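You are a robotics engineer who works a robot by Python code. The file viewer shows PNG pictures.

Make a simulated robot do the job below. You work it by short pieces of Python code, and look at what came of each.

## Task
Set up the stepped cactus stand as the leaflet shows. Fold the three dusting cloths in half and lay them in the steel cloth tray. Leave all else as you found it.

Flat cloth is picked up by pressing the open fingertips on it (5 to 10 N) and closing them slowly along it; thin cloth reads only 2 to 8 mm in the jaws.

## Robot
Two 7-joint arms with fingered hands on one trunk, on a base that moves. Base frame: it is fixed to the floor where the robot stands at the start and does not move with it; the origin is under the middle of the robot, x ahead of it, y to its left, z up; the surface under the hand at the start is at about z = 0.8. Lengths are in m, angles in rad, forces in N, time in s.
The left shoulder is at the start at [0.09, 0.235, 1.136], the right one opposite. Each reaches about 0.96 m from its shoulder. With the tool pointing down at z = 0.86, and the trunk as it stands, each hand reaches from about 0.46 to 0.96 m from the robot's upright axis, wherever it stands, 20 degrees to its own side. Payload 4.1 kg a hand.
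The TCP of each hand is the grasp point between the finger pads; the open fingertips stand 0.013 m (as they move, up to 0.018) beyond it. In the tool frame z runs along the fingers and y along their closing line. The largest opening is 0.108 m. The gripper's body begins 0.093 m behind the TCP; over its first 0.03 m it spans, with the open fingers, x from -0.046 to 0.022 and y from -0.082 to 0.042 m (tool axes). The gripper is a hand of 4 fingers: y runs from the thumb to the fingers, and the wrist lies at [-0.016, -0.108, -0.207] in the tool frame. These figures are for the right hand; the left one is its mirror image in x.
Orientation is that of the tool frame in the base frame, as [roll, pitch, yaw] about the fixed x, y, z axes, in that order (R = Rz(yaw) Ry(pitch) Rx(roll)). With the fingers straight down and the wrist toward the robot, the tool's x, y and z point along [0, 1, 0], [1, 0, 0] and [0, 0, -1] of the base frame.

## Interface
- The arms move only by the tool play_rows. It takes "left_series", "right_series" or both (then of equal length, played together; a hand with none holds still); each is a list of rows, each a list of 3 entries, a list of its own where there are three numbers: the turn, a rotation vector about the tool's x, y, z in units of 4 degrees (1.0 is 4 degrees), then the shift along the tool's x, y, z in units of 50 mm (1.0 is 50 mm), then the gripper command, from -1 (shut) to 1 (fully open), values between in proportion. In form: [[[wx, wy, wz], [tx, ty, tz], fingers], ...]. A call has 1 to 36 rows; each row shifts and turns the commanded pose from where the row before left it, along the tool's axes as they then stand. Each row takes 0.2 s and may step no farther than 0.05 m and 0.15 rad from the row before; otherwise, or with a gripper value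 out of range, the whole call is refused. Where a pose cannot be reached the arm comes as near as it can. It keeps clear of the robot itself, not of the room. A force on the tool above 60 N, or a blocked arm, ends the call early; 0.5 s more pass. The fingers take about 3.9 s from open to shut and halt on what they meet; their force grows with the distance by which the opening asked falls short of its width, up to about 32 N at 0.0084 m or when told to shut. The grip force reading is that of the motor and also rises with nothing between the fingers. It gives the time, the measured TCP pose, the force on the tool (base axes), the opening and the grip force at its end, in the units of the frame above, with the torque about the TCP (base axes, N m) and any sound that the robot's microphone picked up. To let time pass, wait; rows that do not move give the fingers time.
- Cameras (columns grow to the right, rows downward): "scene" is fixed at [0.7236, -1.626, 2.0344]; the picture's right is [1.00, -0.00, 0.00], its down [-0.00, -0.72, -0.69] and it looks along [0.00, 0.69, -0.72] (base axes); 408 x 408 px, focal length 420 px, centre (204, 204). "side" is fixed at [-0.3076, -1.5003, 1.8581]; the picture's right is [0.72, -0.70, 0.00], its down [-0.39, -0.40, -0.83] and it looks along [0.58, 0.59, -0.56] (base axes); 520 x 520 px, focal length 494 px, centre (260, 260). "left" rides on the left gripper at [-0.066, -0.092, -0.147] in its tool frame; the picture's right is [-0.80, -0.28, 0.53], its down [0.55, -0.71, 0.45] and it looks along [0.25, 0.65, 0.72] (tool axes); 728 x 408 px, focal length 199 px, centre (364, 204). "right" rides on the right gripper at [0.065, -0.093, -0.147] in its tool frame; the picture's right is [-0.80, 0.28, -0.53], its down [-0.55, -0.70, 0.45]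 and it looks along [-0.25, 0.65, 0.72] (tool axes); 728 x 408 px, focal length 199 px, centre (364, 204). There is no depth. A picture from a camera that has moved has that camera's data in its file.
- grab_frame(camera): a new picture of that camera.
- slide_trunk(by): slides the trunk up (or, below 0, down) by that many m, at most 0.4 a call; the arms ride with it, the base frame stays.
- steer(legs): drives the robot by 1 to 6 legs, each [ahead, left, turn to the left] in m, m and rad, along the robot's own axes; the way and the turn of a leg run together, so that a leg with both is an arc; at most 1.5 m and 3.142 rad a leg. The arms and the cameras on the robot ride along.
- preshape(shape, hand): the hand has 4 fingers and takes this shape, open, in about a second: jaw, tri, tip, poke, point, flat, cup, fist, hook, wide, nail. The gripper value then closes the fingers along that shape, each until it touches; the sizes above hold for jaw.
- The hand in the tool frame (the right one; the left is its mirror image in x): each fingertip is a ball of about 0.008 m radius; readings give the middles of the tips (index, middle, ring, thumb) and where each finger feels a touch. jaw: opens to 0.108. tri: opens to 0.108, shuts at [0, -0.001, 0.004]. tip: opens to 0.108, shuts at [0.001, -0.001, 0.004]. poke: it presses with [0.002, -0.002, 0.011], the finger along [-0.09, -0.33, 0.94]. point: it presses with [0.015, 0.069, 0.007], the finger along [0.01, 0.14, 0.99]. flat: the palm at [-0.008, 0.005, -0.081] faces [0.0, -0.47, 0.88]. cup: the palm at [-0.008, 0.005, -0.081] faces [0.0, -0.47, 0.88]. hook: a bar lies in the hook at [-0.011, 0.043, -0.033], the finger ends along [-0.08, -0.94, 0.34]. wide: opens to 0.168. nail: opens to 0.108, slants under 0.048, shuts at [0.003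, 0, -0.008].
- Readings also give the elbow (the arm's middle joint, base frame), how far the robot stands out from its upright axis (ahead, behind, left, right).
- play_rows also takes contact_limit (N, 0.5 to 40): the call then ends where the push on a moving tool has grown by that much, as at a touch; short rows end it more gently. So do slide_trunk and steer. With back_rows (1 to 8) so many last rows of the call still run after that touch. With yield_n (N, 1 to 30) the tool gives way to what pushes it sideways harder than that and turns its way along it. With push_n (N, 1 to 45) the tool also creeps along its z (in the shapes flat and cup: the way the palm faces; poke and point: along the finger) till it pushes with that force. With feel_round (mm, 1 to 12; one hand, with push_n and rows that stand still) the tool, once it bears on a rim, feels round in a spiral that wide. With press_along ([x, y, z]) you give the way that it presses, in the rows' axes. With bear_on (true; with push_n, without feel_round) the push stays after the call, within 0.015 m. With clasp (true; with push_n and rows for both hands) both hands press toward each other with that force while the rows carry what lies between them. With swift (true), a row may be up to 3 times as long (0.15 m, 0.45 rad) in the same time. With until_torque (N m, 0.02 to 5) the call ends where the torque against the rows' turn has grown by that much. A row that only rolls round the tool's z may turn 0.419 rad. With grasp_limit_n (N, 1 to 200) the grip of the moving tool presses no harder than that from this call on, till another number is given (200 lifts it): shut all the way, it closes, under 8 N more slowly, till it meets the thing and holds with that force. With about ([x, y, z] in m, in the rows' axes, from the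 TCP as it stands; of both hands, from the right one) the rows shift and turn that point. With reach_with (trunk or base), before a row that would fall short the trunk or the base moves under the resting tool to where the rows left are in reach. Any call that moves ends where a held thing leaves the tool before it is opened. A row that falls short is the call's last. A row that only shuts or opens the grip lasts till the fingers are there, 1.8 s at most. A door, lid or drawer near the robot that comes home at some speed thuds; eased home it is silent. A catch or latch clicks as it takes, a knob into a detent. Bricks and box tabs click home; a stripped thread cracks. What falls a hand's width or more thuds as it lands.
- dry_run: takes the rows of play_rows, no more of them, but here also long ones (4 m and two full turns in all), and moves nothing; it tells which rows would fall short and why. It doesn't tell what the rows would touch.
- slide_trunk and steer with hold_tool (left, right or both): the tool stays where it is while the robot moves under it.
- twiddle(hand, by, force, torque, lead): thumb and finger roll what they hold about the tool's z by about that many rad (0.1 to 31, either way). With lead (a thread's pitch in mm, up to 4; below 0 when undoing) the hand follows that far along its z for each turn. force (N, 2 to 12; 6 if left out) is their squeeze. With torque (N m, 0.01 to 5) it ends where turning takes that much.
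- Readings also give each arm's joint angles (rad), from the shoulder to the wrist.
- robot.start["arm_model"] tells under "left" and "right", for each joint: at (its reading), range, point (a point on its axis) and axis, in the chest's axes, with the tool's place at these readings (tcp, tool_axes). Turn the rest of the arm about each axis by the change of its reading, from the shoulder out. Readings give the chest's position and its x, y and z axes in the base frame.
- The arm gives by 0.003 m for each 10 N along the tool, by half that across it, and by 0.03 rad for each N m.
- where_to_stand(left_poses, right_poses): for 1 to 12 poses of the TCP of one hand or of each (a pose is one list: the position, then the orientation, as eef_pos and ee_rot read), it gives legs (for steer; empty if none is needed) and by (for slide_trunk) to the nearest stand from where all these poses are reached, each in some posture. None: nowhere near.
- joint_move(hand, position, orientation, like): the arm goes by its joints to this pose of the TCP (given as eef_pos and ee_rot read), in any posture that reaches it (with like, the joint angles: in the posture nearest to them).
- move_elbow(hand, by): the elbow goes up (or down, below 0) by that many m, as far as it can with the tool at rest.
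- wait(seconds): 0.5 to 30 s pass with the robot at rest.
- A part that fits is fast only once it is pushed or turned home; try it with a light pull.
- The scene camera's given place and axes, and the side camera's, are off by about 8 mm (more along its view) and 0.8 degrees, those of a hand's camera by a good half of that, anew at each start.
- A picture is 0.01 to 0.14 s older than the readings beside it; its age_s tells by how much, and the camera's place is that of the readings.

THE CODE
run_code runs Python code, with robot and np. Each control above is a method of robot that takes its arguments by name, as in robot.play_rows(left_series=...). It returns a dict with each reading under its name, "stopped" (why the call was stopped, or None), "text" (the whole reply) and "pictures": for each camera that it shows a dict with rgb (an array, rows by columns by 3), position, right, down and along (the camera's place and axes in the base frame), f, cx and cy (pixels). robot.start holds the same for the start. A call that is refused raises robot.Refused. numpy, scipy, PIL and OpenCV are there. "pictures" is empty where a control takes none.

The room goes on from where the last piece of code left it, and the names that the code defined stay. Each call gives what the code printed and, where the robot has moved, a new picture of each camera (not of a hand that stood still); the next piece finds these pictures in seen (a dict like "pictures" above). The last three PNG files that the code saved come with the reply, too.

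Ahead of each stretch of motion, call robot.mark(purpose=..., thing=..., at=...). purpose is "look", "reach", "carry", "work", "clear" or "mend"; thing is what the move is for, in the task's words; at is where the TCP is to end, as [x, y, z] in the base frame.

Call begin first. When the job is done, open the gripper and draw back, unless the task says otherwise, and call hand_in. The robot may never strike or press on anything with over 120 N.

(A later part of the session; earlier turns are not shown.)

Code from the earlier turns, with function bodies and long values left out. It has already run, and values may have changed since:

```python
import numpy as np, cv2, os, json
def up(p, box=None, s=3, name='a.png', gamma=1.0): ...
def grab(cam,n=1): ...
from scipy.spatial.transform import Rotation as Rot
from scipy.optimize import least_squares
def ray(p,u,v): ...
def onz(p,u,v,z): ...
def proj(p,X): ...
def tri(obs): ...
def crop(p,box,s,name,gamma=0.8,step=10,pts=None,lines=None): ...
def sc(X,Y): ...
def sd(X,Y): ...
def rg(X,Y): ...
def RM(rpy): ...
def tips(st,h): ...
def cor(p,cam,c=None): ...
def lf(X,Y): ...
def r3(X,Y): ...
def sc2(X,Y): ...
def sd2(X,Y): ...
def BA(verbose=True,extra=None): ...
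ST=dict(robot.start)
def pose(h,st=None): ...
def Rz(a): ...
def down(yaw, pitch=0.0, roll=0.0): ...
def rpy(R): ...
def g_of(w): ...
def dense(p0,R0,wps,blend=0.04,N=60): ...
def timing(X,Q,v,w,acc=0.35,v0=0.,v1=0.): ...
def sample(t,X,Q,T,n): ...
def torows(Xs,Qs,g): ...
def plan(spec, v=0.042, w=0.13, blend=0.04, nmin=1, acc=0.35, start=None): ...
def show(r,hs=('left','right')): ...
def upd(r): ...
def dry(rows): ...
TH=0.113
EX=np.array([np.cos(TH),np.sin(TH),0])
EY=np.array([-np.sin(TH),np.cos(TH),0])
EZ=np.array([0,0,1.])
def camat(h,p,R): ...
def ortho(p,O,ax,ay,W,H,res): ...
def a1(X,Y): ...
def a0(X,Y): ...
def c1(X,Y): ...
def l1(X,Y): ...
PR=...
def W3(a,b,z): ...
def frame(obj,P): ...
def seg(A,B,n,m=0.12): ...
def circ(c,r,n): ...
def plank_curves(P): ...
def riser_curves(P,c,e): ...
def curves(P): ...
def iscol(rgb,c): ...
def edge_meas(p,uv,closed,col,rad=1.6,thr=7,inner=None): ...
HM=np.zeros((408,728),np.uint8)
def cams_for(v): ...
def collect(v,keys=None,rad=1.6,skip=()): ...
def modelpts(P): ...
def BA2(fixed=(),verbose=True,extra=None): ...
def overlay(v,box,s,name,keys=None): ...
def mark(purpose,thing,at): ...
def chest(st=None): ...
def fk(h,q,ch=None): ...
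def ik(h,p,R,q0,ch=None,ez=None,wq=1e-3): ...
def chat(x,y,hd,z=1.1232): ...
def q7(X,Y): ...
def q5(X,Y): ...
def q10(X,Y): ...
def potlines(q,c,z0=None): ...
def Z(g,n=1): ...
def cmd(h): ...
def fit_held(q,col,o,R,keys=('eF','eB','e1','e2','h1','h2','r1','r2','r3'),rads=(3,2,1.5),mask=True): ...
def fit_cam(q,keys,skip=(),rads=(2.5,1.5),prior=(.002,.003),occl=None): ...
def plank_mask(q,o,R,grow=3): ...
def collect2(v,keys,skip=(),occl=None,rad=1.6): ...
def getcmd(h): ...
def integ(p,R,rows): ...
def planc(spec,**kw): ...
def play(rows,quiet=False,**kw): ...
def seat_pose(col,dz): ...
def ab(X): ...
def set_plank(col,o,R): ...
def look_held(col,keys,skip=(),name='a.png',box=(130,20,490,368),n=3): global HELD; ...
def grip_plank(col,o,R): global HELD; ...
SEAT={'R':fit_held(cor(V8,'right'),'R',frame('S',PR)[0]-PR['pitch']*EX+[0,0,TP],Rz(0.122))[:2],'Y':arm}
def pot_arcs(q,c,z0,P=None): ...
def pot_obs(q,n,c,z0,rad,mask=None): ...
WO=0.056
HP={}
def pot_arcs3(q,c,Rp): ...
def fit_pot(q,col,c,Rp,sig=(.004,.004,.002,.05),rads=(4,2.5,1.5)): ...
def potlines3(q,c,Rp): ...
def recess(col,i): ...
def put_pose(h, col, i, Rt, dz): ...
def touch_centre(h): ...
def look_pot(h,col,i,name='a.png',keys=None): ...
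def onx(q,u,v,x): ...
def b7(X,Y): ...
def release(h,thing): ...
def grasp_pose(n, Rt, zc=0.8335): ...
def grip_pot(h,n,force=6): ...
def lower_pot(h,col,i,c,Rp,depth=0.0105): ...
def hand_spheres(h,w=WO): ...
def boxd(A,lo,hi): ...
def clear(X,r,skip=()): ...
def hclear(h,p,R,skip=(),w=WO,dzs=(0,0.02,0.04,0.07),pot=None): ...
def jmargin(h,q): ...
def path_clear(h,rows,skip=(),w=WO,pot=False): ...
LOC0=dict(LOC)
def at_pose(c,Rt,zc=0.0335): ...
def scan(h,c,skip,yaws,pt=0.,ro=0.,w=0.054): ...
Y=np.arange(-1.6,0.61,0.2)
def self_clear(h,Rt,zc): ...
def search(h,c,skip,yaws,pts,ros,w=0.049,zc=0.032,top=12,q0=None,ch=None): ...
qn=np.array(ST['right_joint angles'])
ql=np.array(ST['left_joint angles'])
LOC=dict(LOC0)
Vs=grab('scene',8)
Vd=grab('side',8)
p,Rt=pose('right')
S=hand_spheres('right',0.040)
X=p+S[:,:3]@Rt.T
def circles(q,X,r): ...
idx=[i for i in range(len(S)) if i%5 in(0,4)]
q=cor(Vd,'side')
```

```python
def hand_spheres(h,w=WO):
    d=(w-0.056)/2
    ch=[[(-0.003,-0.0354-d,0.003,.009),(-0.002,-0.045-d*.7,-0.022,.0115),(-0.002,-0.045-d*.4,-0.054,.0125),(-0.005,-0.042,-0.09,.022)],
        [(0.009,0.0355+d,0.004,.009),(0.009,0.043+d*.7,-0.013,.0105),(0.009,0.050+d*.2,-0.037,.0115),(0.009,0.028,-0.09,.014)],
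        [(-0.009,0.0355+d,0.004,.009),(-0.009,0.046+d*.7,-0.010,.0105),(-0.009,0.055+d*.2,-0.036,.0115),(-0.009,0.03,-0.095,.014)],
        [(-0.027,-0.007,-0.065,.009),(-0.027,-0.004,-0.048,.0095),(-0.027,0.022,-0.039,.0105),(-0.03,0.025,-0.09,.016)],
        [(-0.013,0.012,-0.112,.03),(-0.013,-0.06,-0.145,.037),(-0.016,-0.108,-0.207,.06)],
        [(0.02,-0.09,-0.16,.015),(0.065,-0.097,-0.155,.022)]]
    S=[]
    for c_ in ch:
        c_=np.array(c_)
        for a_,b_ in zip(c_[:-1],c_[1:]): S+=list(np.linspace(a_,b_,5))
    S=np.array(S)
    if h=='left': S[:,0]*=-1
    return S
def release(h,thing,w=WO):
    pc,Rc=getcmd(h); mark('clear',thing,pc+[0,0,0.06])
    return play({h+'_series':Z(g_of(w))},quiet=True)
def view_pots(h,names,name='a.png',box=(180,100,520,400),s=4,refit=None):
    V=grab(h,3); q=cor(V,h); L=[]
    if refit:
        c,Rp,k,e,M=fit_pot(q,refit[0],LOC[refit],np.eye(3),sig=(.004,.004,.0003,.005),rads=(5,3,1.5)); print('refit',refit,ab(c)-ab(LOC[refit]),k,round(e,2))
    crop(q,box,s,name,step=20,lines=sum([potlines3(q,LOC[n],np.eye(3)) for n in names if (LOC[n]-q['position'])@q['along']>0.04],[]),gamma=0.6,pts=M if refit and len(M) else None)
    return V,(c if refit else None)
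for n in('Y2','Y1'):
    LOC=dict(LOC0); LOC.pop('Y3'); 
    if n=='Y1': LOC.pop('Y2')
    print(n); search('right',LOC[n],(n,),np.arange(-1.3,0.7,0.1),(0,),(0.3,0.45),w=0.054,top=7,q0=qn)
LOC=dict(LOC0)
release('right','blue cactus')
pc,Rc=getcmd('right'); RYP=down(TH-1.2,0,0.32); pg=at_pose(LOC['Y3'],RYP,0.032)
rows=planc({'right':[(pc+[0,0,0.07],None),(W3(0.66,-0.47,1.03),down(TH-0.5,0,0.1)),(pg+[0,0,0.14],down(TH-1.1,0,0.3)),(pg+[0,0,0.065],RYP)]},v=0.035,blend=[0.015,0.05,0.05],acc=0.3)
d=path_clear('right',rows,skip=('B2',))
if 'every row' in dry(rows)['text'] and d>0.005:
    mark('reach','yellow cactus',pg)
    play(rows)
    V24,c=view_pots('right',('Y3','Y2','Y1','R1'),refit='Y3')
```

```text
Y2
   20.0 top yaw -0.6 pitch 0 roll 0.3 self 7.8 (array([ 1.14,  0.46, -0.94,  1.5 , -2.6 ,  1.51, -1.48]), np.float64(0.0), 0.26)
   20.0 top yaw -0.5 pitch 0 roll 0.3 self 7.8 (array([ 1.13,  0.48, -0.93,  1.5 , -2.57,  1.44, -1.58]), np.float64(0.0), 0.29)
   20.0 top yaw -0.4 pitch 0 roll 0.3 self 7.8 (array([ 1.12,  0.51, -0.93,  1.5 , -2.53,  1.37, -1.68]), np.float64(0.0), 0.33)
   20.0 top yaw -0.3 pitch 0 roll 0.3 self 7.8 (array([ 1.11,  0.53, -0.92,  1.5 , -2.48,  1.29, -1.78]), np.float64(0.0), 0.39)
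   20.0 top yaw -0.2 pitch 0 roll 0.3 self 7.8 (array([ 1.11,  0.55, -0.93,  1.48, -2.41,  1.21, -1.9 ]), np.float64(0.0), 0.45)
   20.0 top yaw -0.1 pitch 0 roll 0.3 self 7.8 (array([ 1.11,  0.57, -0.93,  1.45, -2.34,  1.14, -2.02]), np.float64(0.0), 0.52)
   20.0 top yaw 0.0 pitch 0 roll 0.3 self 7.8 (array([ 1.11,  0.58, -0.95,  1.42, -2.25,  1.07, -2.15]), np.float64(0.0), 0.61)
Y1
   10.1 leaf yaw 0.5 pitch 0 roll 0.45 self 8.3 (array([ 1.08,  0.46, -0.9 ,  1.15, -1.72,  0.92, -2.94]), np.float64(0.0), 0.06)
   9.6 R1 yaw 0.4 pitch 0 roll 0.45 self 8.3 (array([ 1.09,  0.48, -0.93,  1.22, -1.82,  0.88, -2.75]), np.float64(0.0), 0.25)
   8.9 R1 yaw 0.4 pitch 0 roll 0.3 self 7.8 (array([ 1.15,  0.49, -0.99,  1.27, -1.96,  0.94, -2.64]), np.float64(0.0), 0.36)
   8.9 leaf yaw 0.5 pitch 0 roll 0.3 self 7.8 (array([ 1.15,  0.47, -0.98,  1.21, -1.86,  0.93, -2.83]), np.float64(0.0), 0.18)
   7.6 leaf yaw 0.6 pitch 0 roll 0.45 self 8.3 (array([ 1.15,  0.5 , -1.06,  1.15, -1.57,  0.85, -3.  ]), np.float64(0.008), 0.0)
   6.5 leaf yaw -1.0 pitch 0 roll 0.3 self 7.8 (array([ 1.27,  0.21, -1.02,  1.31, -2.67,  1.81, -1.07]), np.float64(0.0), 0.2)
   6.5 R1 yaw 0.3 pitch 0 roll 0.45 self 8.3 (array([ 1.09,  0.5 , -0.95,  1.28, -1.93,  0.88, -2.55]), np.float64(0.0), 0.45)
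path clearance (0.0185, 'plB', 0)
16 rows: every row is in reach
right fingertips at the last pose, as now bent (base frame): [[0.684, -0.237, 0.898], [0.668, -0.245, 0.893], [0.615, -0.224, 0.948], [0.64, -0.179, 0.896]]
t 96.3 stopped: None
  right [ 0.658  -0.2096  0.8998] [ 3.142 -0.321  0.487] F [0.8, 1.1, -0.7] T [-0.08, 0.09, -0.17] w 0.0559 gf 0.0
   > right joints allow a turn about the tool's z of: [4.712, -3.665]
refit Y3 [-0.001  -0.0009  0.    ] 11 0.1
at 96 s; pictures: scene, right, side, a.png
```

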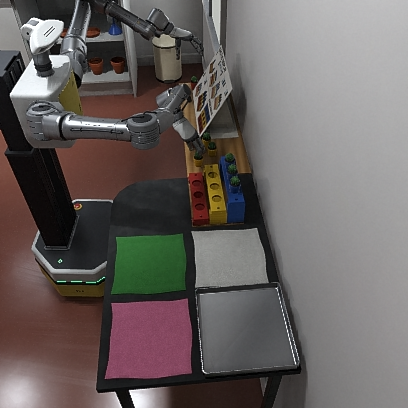

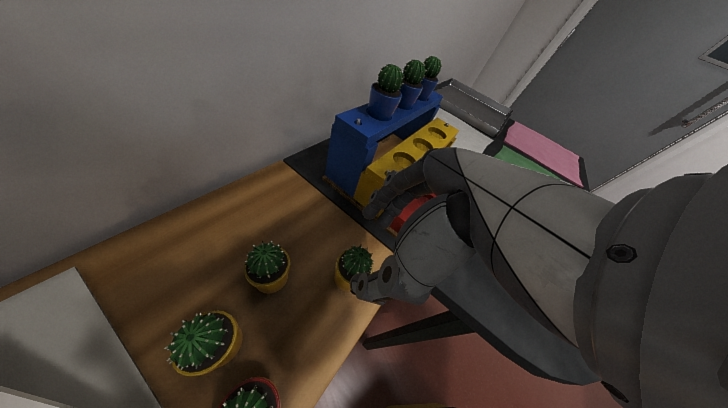

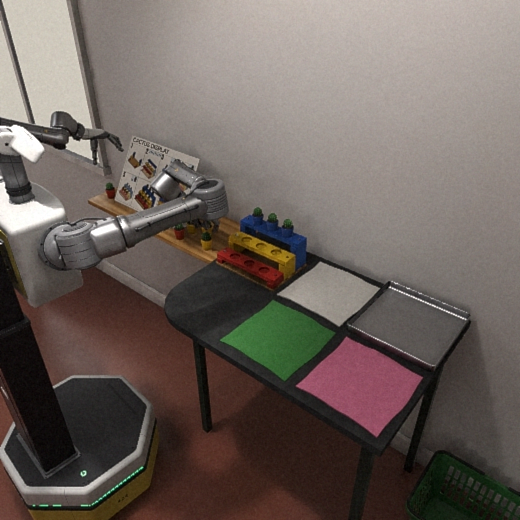

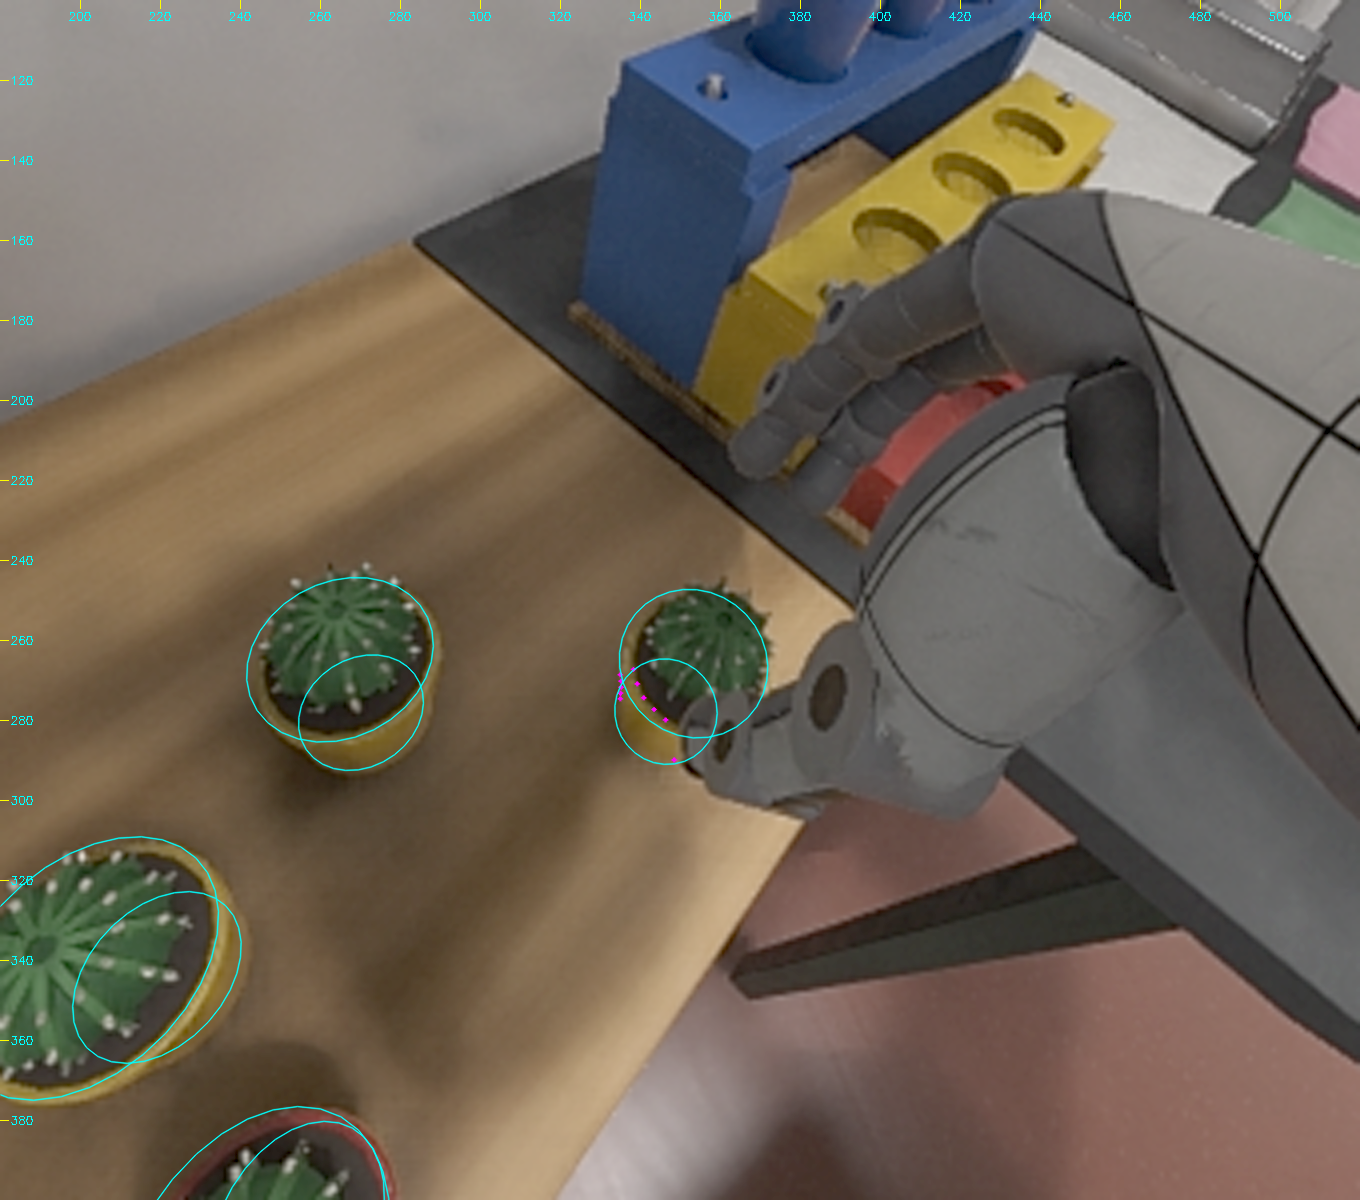

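```python
def carry(h,n,i,Rt,via,blend,v=0.035,dmin=0.004):
    col=n[0]; p1=put_pose(h,col,i,Rt,0.006)
    rows=planc({h:via(p1)+[(p1+[0,0,0.014],Rt),(p1,Rt)]},v=v,blend=blend,acc=0.25)
    d=path_clear(h,rows,skip=(n,),pot=False,w=0.04); d2=path_clear(h,rows,skip=(n,),pot=True,w=0.04)
    if 'every row' in dry(rows)['text'] and d>dmin and d2>0.002:
        mark('carry',{'Y':'yellow','R':'red','B':'blue'}[col]+' cactus',put_pose(h,col,i,Rt,-0.010))
        r=play(rows)
        return look_pot(h,col,i,name='b.png')
    print('NOT MOVED'); return None,None,None
r=play(planc({'right':[(pg-0.0005*EX-0.0005*EY,RYP)]},v=0.014,acc=0.5))
if 'right_touch' not in r['text']:
    V25,ok=grip_pot('right','Y3')
    if ok:
        pc,Rc=getcmd('right')
        V26,c,Rp=carry('right','Y3',0,RYP,lambda p1:[(np.r_[pc[:2],p1[2]+0.014],None),(p1+[0,0,0.014]-0.03*EX+0.04*EY,RYP)],[0.03,0.03,0.01])
```

```text
t 98.1 stopped: None
  right [ 0.6578 -0.2106  0.8353] [-3.14  -0.321  0.486] F [1.1, 0.9, -1.0] T [-0.02, 0.19, -0.25] w 0.0559 gf 0.2
   > right joints allow a turn about the tool's z of: [4.712, -3.665]
t 99.8 stopped: None
  right [ 0.6577 -0.2107  0.835 ] [ 3.142 -0.321  0.487] F [1.0, 1.1, -1.3] T [-0.04, 0.14, -0.26] w 0.0343 gf 4.4
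   > right_touch: [[0.0096, 0.0181, 0.0042], [-0.0058, 0.0175, 0.0036], -, [-0.0012, -0.0223, 0.0028]]
   > right joints allow a turn about the tool's z of: [4.712, -3.665]
pot [ 0.631  -0.2816  0.8   ] was [ 0.6321 -0.2818  0.8   ] axis [-0.0012  0.001   1.    ] 13 0.18 in tool [-0.0092 -0.0013  0.0338]
path clearance (0.0118, 'plB', 10)
path clearance (0.0051, 'top', 0)
11 rows: every row is in reach
right fingertips at the last pose, as now bent (base frame): [[0.742, -0.386, 0.923], [0.725, -0.393, 0.918], [0.678, -0.385, 0.977], [0.708, -0.344, 0.921]]
t 102.4 stopped: None
  right [ 0.7224 -0.3697  0.9246] [-3.14  -0.318  0.479] F [0.2, 2.1, -0.7] T [-0.18, 0.15, -0.23] w 0.0348 gf 6.1
   > right_touch: [[0.0077, 0.018, 0.0041], [-0.0075, 0.0174, 0.0041], -, [-0.0008, -0.0212, 0.0029]]
   > right joints allow a turn about the tool's z of: [4.538, -1.571]
pot in tool [-0.0088 -0.0016  0.034 ] axis [-0.0056 -0.0157  0.9999] 20 0.11
bottom minus recess, by arm (mm) [-0.3 -0.3  5.5]
at 102 s; pictures: scene, right, side, b.png
```

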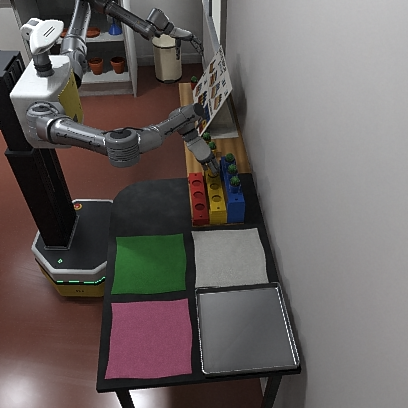

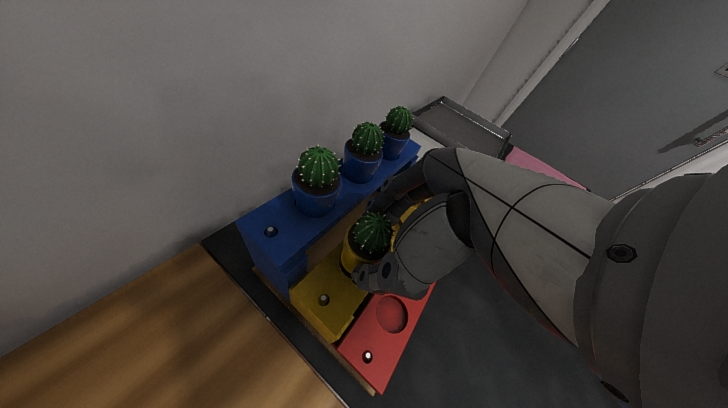

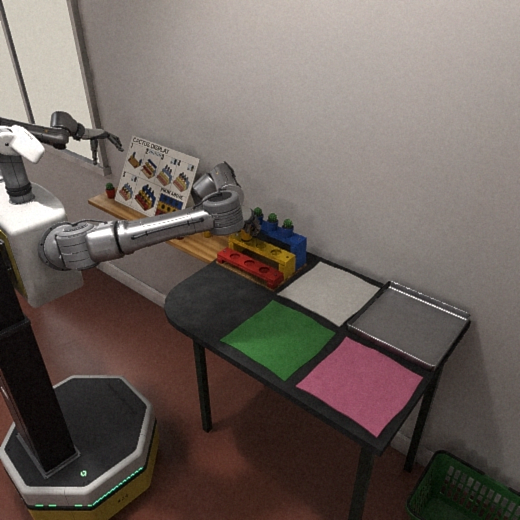

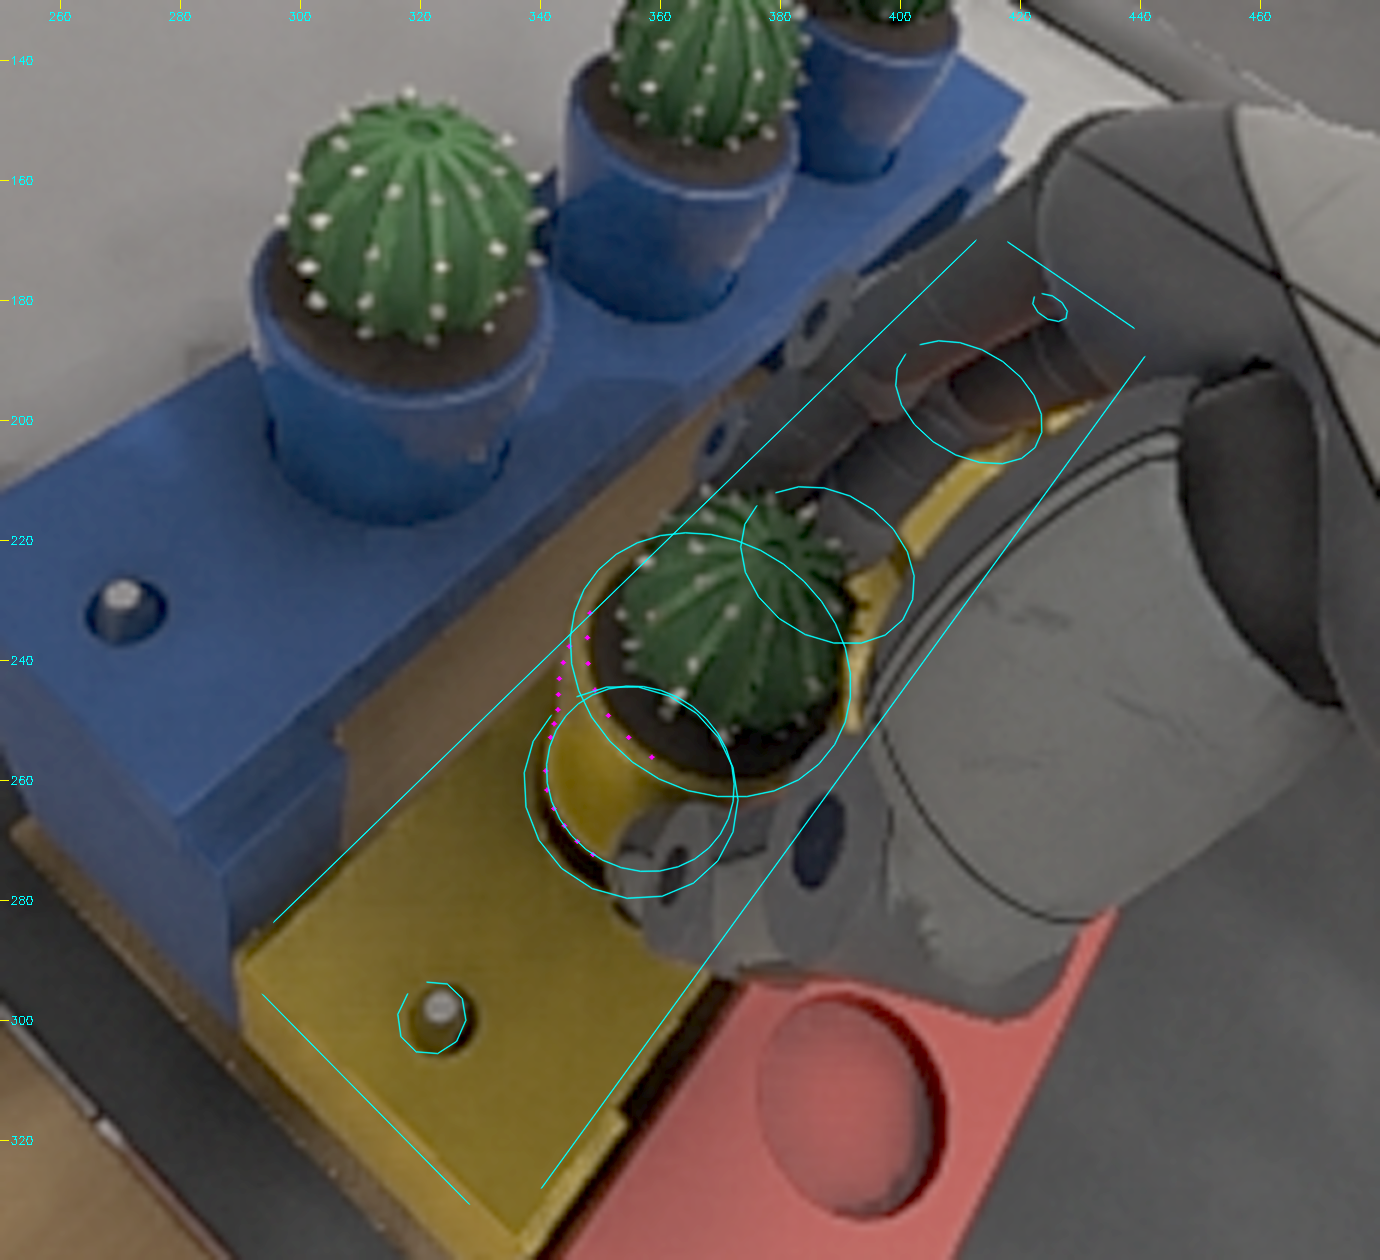

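```python
HMM={'right':HM,'left':np.ascontiguousarray(HM[:,::-1])}
def pots_mask(q,extra=()):
    m=np.zeros((408,728),np.uint8)
    for c in list(LOC.values())+list(extra):
        X=np.vstack([circ(c+[0,0,0.012],0.018,12),circ(c+[0,0,0.0445],0.022,12),circ(c+[0,0,0.068],0.016,12),[c+[0,0,0.078]]])
        if ((X-q['position'])@q['along']).min()<0.02: continue
        cv2.fillConvexPoly(m,cv2.convexHull(proj(q,X).round().astype(np.int32)),1)
    return m
def seen_shift(q,h,cols,occl,rads=(4,2.5,1.5)):
    pcs=plank_curves(PR); x=np.zeros(4); c0=SEAT[cols[0]][0]
    def T(X,x): return c0+x[:3]+(X-c0)@Rz(x[3]).T
    for rad in rads:
        L=[]
        for col in cols:
            o,R=SEAT[col]; R=Rz(rpy(R)[2])
            for k,v in pcs.items():
                X=o+v@R.T
                if ((X-q['position'])@q['along']).min()<0.04: continue
                for i,m,n,g in edge_meas(q,proj(q,T(X,x)),k[0] in'hr',col,rad,thr=6):
                    if HMM[h][int(m[1]),int(m[0])] or occl[int(m[1]),int(m[0])]: continue
                    L.append((X[i],m,n))
        if len(L)<8: return np.zeros(4),0,9,np.zeros((0,2))
        A=np.array([l[0] for l in L]);M=np.array([l[1] for l in L]);N=np.array([l[2] for l in L])
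        s=least_squares(lambda x:np.r_[((proj(q,T(A,x))-M)*N).sum(1)/0.5,x/np.array([.004,.004,.001,.005])],x,loss='cauchy',x_scale=0.01); x=s.x
    return x,len(L),float(np.median(np.abs(s.fun[:-4]))*0.5),M
SHIFT=np.zeros(3)
def look_pot(h,col,i,name='a.png',V=None):
    global SHIFT
    V=grab(h,3) if V is None else V
    q=cor(V,h); p,Rt=pose(h)
    c,Rp,k,e,M=fit_pot(q,col,p+Rt@HP[h][0],Rt@HP[h][1],sig=(.001,.001,.0007,.03),rads=(2.5,1.5))
    print('pot in tool',Rt.T@(c-p),'axis',Rp[:,2],k,round(e,2))
    x,k2,e2,M2=seen_shift(q,h,{'Y':'YR','R':'RY','B':'BY'}[col],pots_mask(q,[c])); c0=SEAT[col][0]
    SHIFT=c0+x[:3]+Rz(x[3])@(recess(col,i)-c0)-recess(col,i)
    print('stand seen shifted (mm)',ab(SHIFT)*1000,k2,round(e2,2))
    d=c-recess(col,i)-SHIFT; print('bottom minus recess, seen (mm)',ab(d)*1000)
    pcs=plank_curves(PR); L=[]
    for cc in {'Y':'YR','R':'RY','B':'BY'}[col]:
        o,R=SEAT[cc]; L+=[proj(q,c0+x[:3]+(o+v@Rz(rpy(R)[2]).T-c0)@Rz(x[3]).T) for v in pcs.values()]
    crop(q,(250,130,480,380),5,name,step=20,lines=potlines3(q,c,Rp)+L,pts=np.vstack([M,M2]) if len(M)+len(M2) else None,gamma=0.6)
    return V,c,Rp
def lower_pot(h,col,i,c,Rp,depth=0.0105):
    pc,Rc=getcmd(h); p,Rt=pose(h)
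    rv=np.cross(Rp[:,2],EZ); rv=rv*(0.8 if np.linalg.norm(rv)>0.03 else 0)
    dR=Rot.from_rotvec(rv).as_matrix()
    d=recess(col,i)+SHIFT-c; dz=depth-d[2]; d[2]=0
    p2=pc+(dR@(p-c)-(p-c))+d; R2=dR@Rc
    r=play(planc({h:[(p2-[0,0,0.003],R2),(p2-[0,0,dz],R2)]},v=0.005,w=0.05,acc=2,blend=0.002),contact_limit=5)
    HP[h]=(Rt.T@(c-p),Rt.T@Rp)
    return r
LOC.pop('Y3')
V26,c,Rp=look_pot('right','Y',0,name='b.png',V=V26)
if np.linalg.norm(SHIFT)<0.004:
    r=lower_pot('right','Y',0,c,Rp)
    V27,c,Rp=look_pot('right','Y',0)
    LOC['Y3']=recess('Y',0)-[0,0,.01]
```

```text
pot in tool [-0.0088 -0.0016  0.034 ] axis [-0.0056 -0.0157  0.9999] 20 0.11
stand seen shifted (mm) [-1.7 -1.1 -0.5] 52 0.1
bottom minus recess, seen (mm) [1.5 0.7 5.9]
t 103.6 stopped: None
  right [ 0.7208 -0.3706  0.9086] [-3.14  -0.319  0.479] F [1.7, 2.1, 0.6] T [-0.07, 0.25, -0.23] w 0.035 gf 5.8
   > right_touch: [[0.0079, 0.0176, 0.0035], [-0.0068, 0.0174, 0.0032], -, [-0.0012, -0.0236, 0.0031]]
   > right joints allow a turn about the tool's z of: [4.538, -1.571]
pot in tool [-0.0086 -0.0016  0.0341] axis [-0.0113 -0.0211  0.9997] 11 0.12
stand seen shifted (mm) [-1.7 -1.1 -0.5] 51 0.13
bottom minus recess, seen (mm) [ -0.1   0.1 -10.1]
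at 104 s; pictures: scene, right, side, b.png, a.png
```

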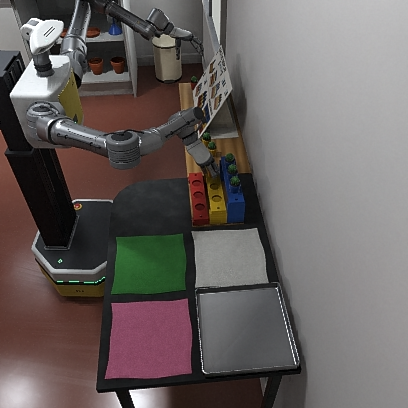

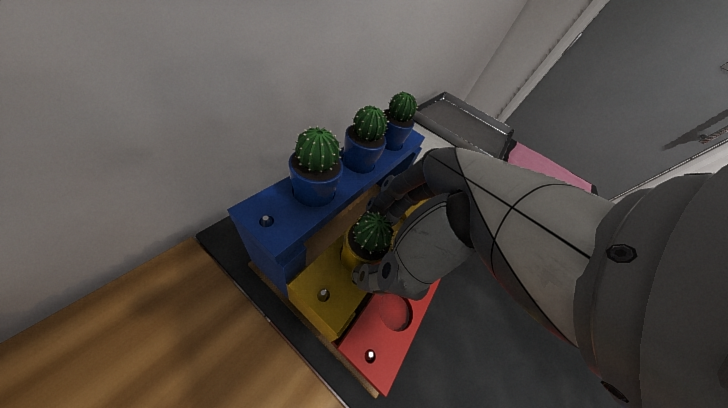

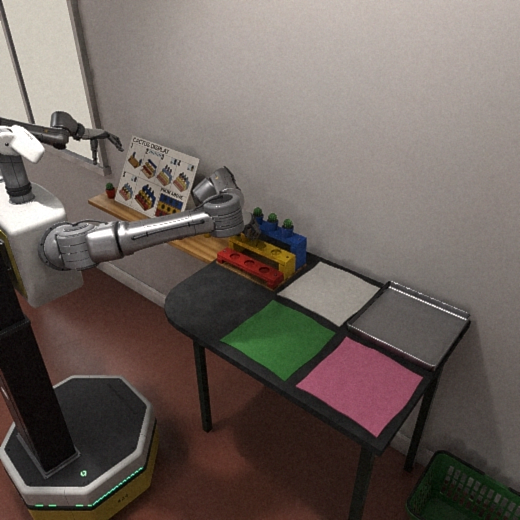

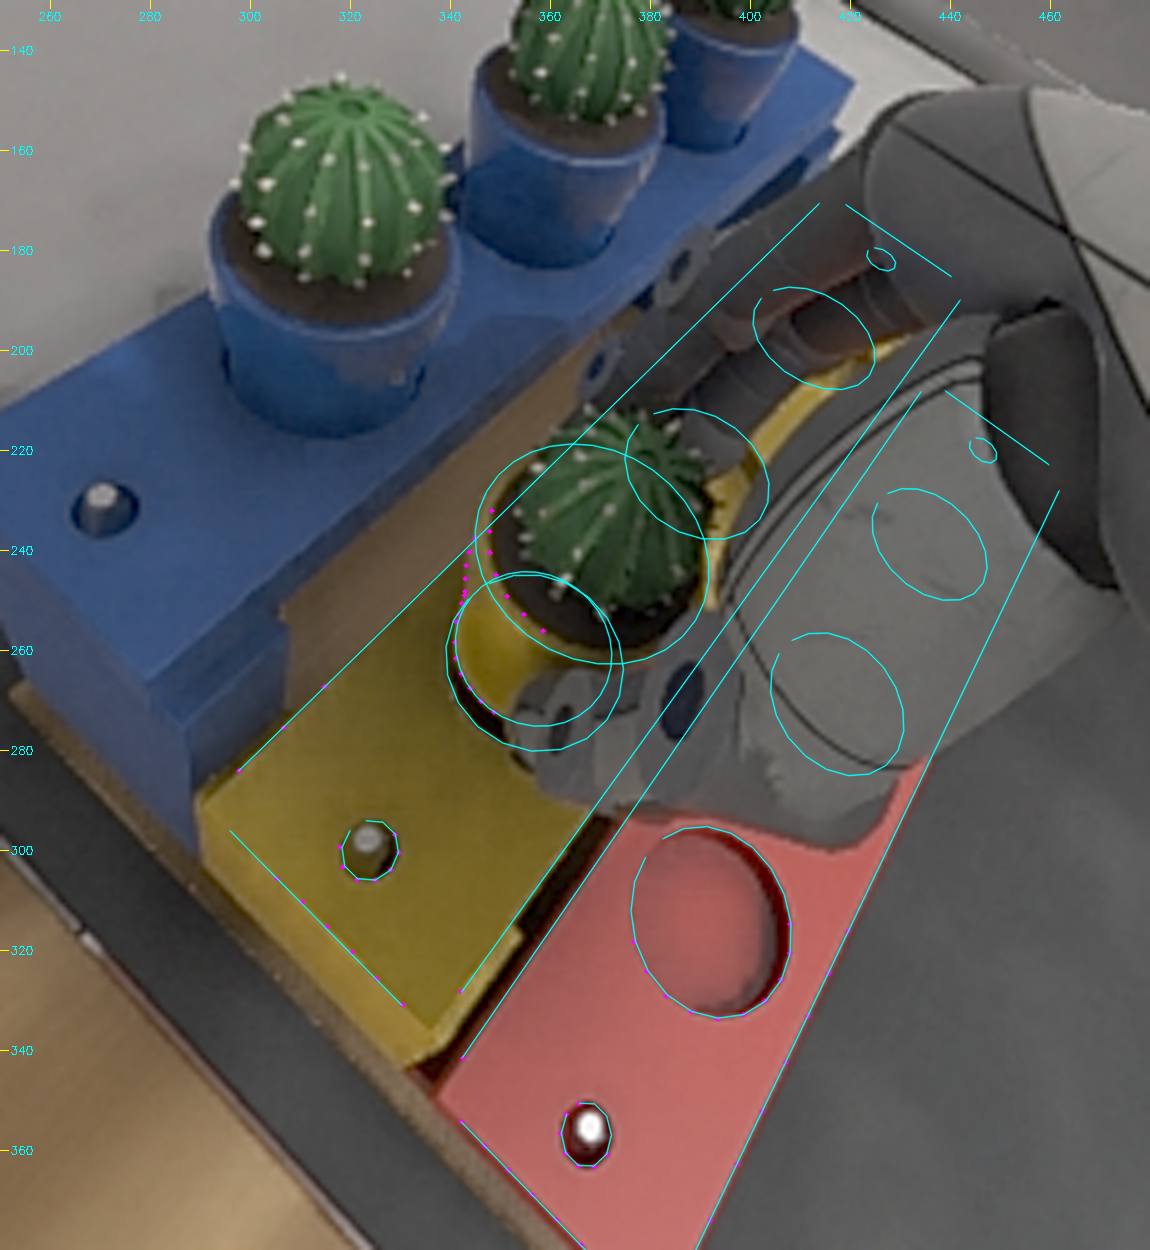

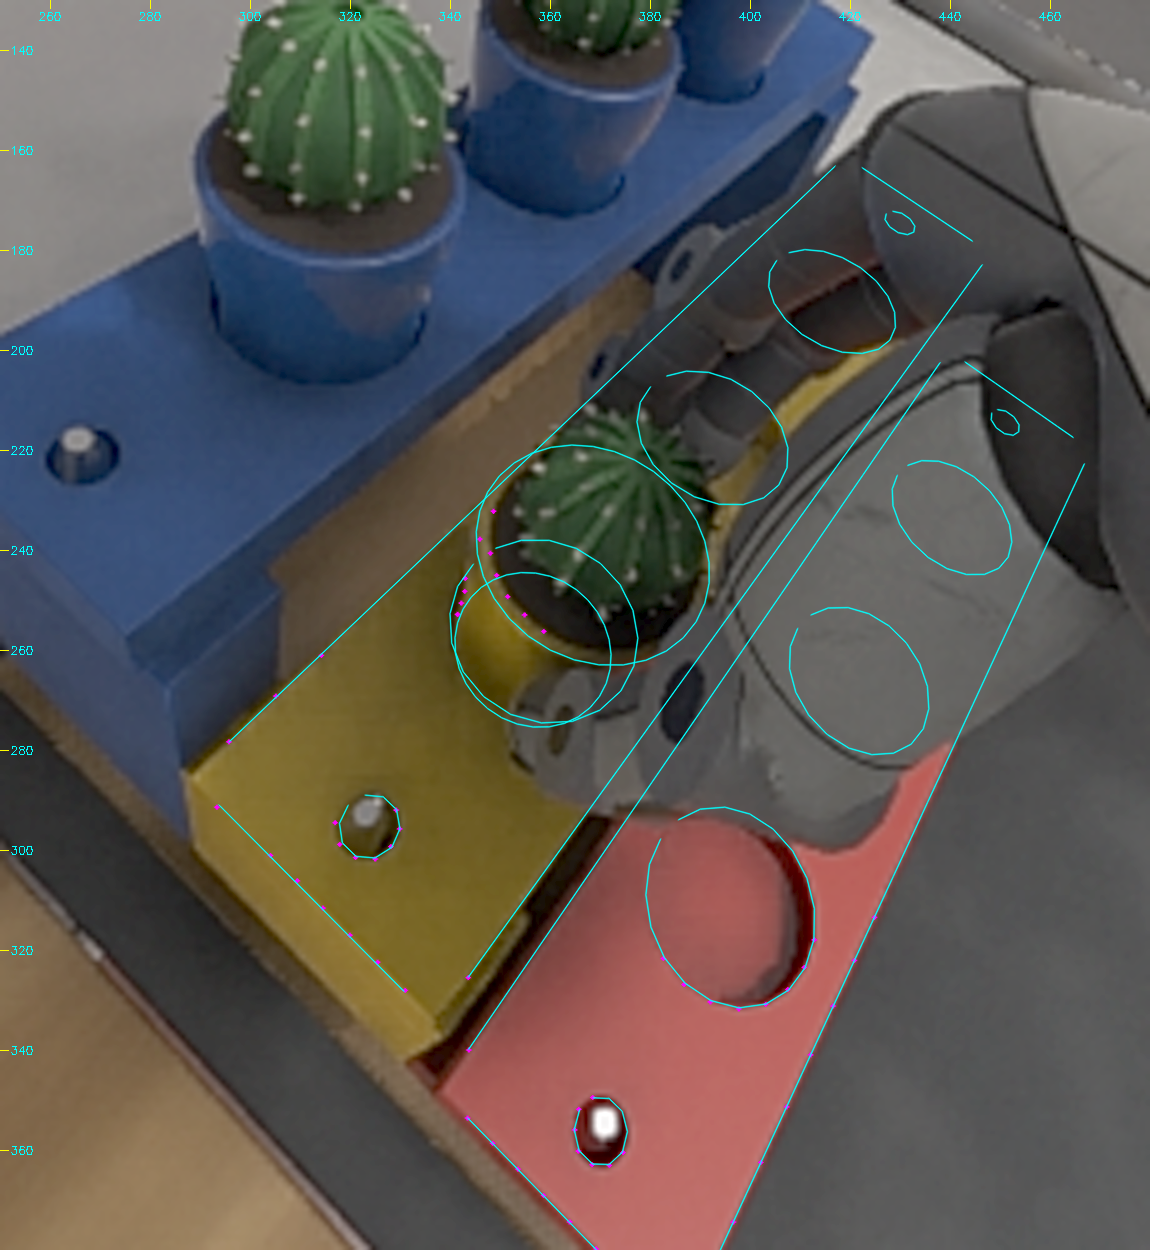

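```python
OFF=np.array([-0.0015*EX[0]-0.001*EY[0],-0.0015*EX[1]-0.001*EY[1],0])
def put_pose(h,col,i,Rt,dz): return recess(col,i)+(OFF if h=='right' else 0)+[0,0,dz]-Rt@HP[h][0]
def reach_pot(h,n,Rg,via,blend,skip,zc=0.032,dmin=0.005,w=0.055,hover=0.062,v=0.035):
    pg=at_pose(LOC[n],Rg,zc)
    wps=via(pg)+[(pg+[0,0,hover],Rg,g_of(w))]
    rows=planc({h:wps},v=v,blend=blend,acc=0.3)
    d=path_clear(h,rows,skip=skip,w=0.053); print('at grasp',hclear(h,pg,Rg,skip=(n,),w=w))
    if 'every row' in dry({h+'_series':rows[h+'_series']+plan({h:[(pg,Rg)]},start={h:(pg+[0,0,hover],Rg)})[h+'_series']})['text'] and d>dmin:
        mark('reach',{'Y':'yellow','R':'red','B':'blue'}[n[0]]+' cactus',pg)
        play(rows)
        V,c=view_pots(h,[k for k in LOC],refit=n,name='c.png')
        return pg,c
    print('NOT MOVED'); return None,None
release('right','yellow cactus',0.053)
pc,Rc=getcmd('right'); Rg=down(TH-0.65,0,0.32)
pg,c=reach_pot('right','Y2',Rg,lambda pg:[(pc+[0,0,0.066]-0.006*EX,None),(pg+[0,0,0.12]-0.03*EY,down(TH-0.75,0,0.32),g_of(0.055))],[0.012,0.04],skip=('Y3',))
if pg is not None and np.linalg.norm(c-LOC['Y2'])<0.003:
    r=play(planc({'right':[(pg+(c-LOC['Y2'])*[.7,.7,0],Rg)]},v=0.014,acc=0.5))
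    if 'right_touch' not in r['text']:
        V28,ok=grip_pot('right','Y2')
        if ok:
            pc,Rc=getcmd('right'); LOC.pop('Y2')
            V29,c,Rp=carry('right','Y2',1,RYP,lambda p1:[(pc+[0,0,0.09]-0.01*EX-0.01*EY,None),(W3(0.60,-0.39,p1[2]+0.02),down(TH-1.05,0,0.32)),(p1+[0,0,0.016]-0.065*EX,RYP)],[0.03,0.05,0.03,0.008])
```

```text
path clearance (0.0114, 'plB', 0)
at grasp (np.float64(0.019884130329030254), 'top')
16 rows: every row is in reach
right fingertips at the last pose, as now bent (base frame): [[0.754, -0.149, 0.833], [0.744, -0.165, 0.828], [0.689, -0.175, 0.883], [0.688, -0.125, 0.831]]
t 108.0 stopped: None
  right [ 0.7187 -0.1402  0.8969] [-3.14  -0.318  1.031] F [1.6, 1.8, -0.6] T [-0.12, 0.19, -0.23] w 0.0543 gf 0.1
   > right joints allow a turn about the tool's z of: [4.887, -1.222]
refit Y2 [0. 0. 0.] 0 9
t 109.5 stopped: None
  right [ 0.719  -0.141   0.8344] [-3.14  -0.319  1.029] F [1.1, 0.5, -0.1] T [0.0, 0.09, -0.14] w 0.0543 gf 0.0
   > right joints allow a turn about the tool's z of: [2.443, -3.316]
t 111.2 stopped: None
  right [ 0.7191 -0.1409  0.8349] [-3.14  -0.319  1.029] F [0.9, 0.3, 0.0] T [0.02, 0.07, -0.14] w 0.0354 gf 4.3
   > right_touch: [[0.0079, 0.0193, 0.0042], [-0.0069, 0.0175, 0.0046], -, [-0.0016, -0.0217, 0.0028]]
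   > right joints allow a turn about the tool's z of: [2.443, -3.316]
pot [ 0.6985 -0.2196  0.8   ] was [ 0.6994 -0.2194  0.8   ] axis [0. 0. 1.] 0 9 in tool [-0.0098 -0.001   0.0335]
path clearance (0.0165, 'plB', 15)
path clearance (0.0053, 'top', 0)
16 rows: every row is in reach
right fingertips at the last pose, as now bent (base frame): [[0.75, -0.453, 0.923], [0.734, -0.462, 0.918], [0.685, -0.452, 0.978], [0.715, -0.413, 0.921]]
t 114.8 stopped: None
  right [ 0.7294 -0.4384  0.9246] [ 3.136 -0.319  0.482] F [0.3, 2.1, 0.4] T [-0.14, 0.16, -0.26] w 0.0328 gf 6.1
   > right_touch: [[0.0086, 0.0191, 0.0037], [-0.007, 0.0188, 0.0037], -, [-0.0013, -0.0228, 0.0031]]
   > right joints allow a turn about the tool's z of: [4.538, -1.396]
pot in tool [-0.0093 -0.0011  0.0337] axis [-0.011  -0.0019  0.9999] 12 0.11
stand seen shifted (mm) [-1.8 -0.9 -0.5] 66 0.14
bottom minus recess, seen (mm) [ 0.  -1.3  6. ]
at 115 s; pictures: scene, right, side, c.png, b.png
```

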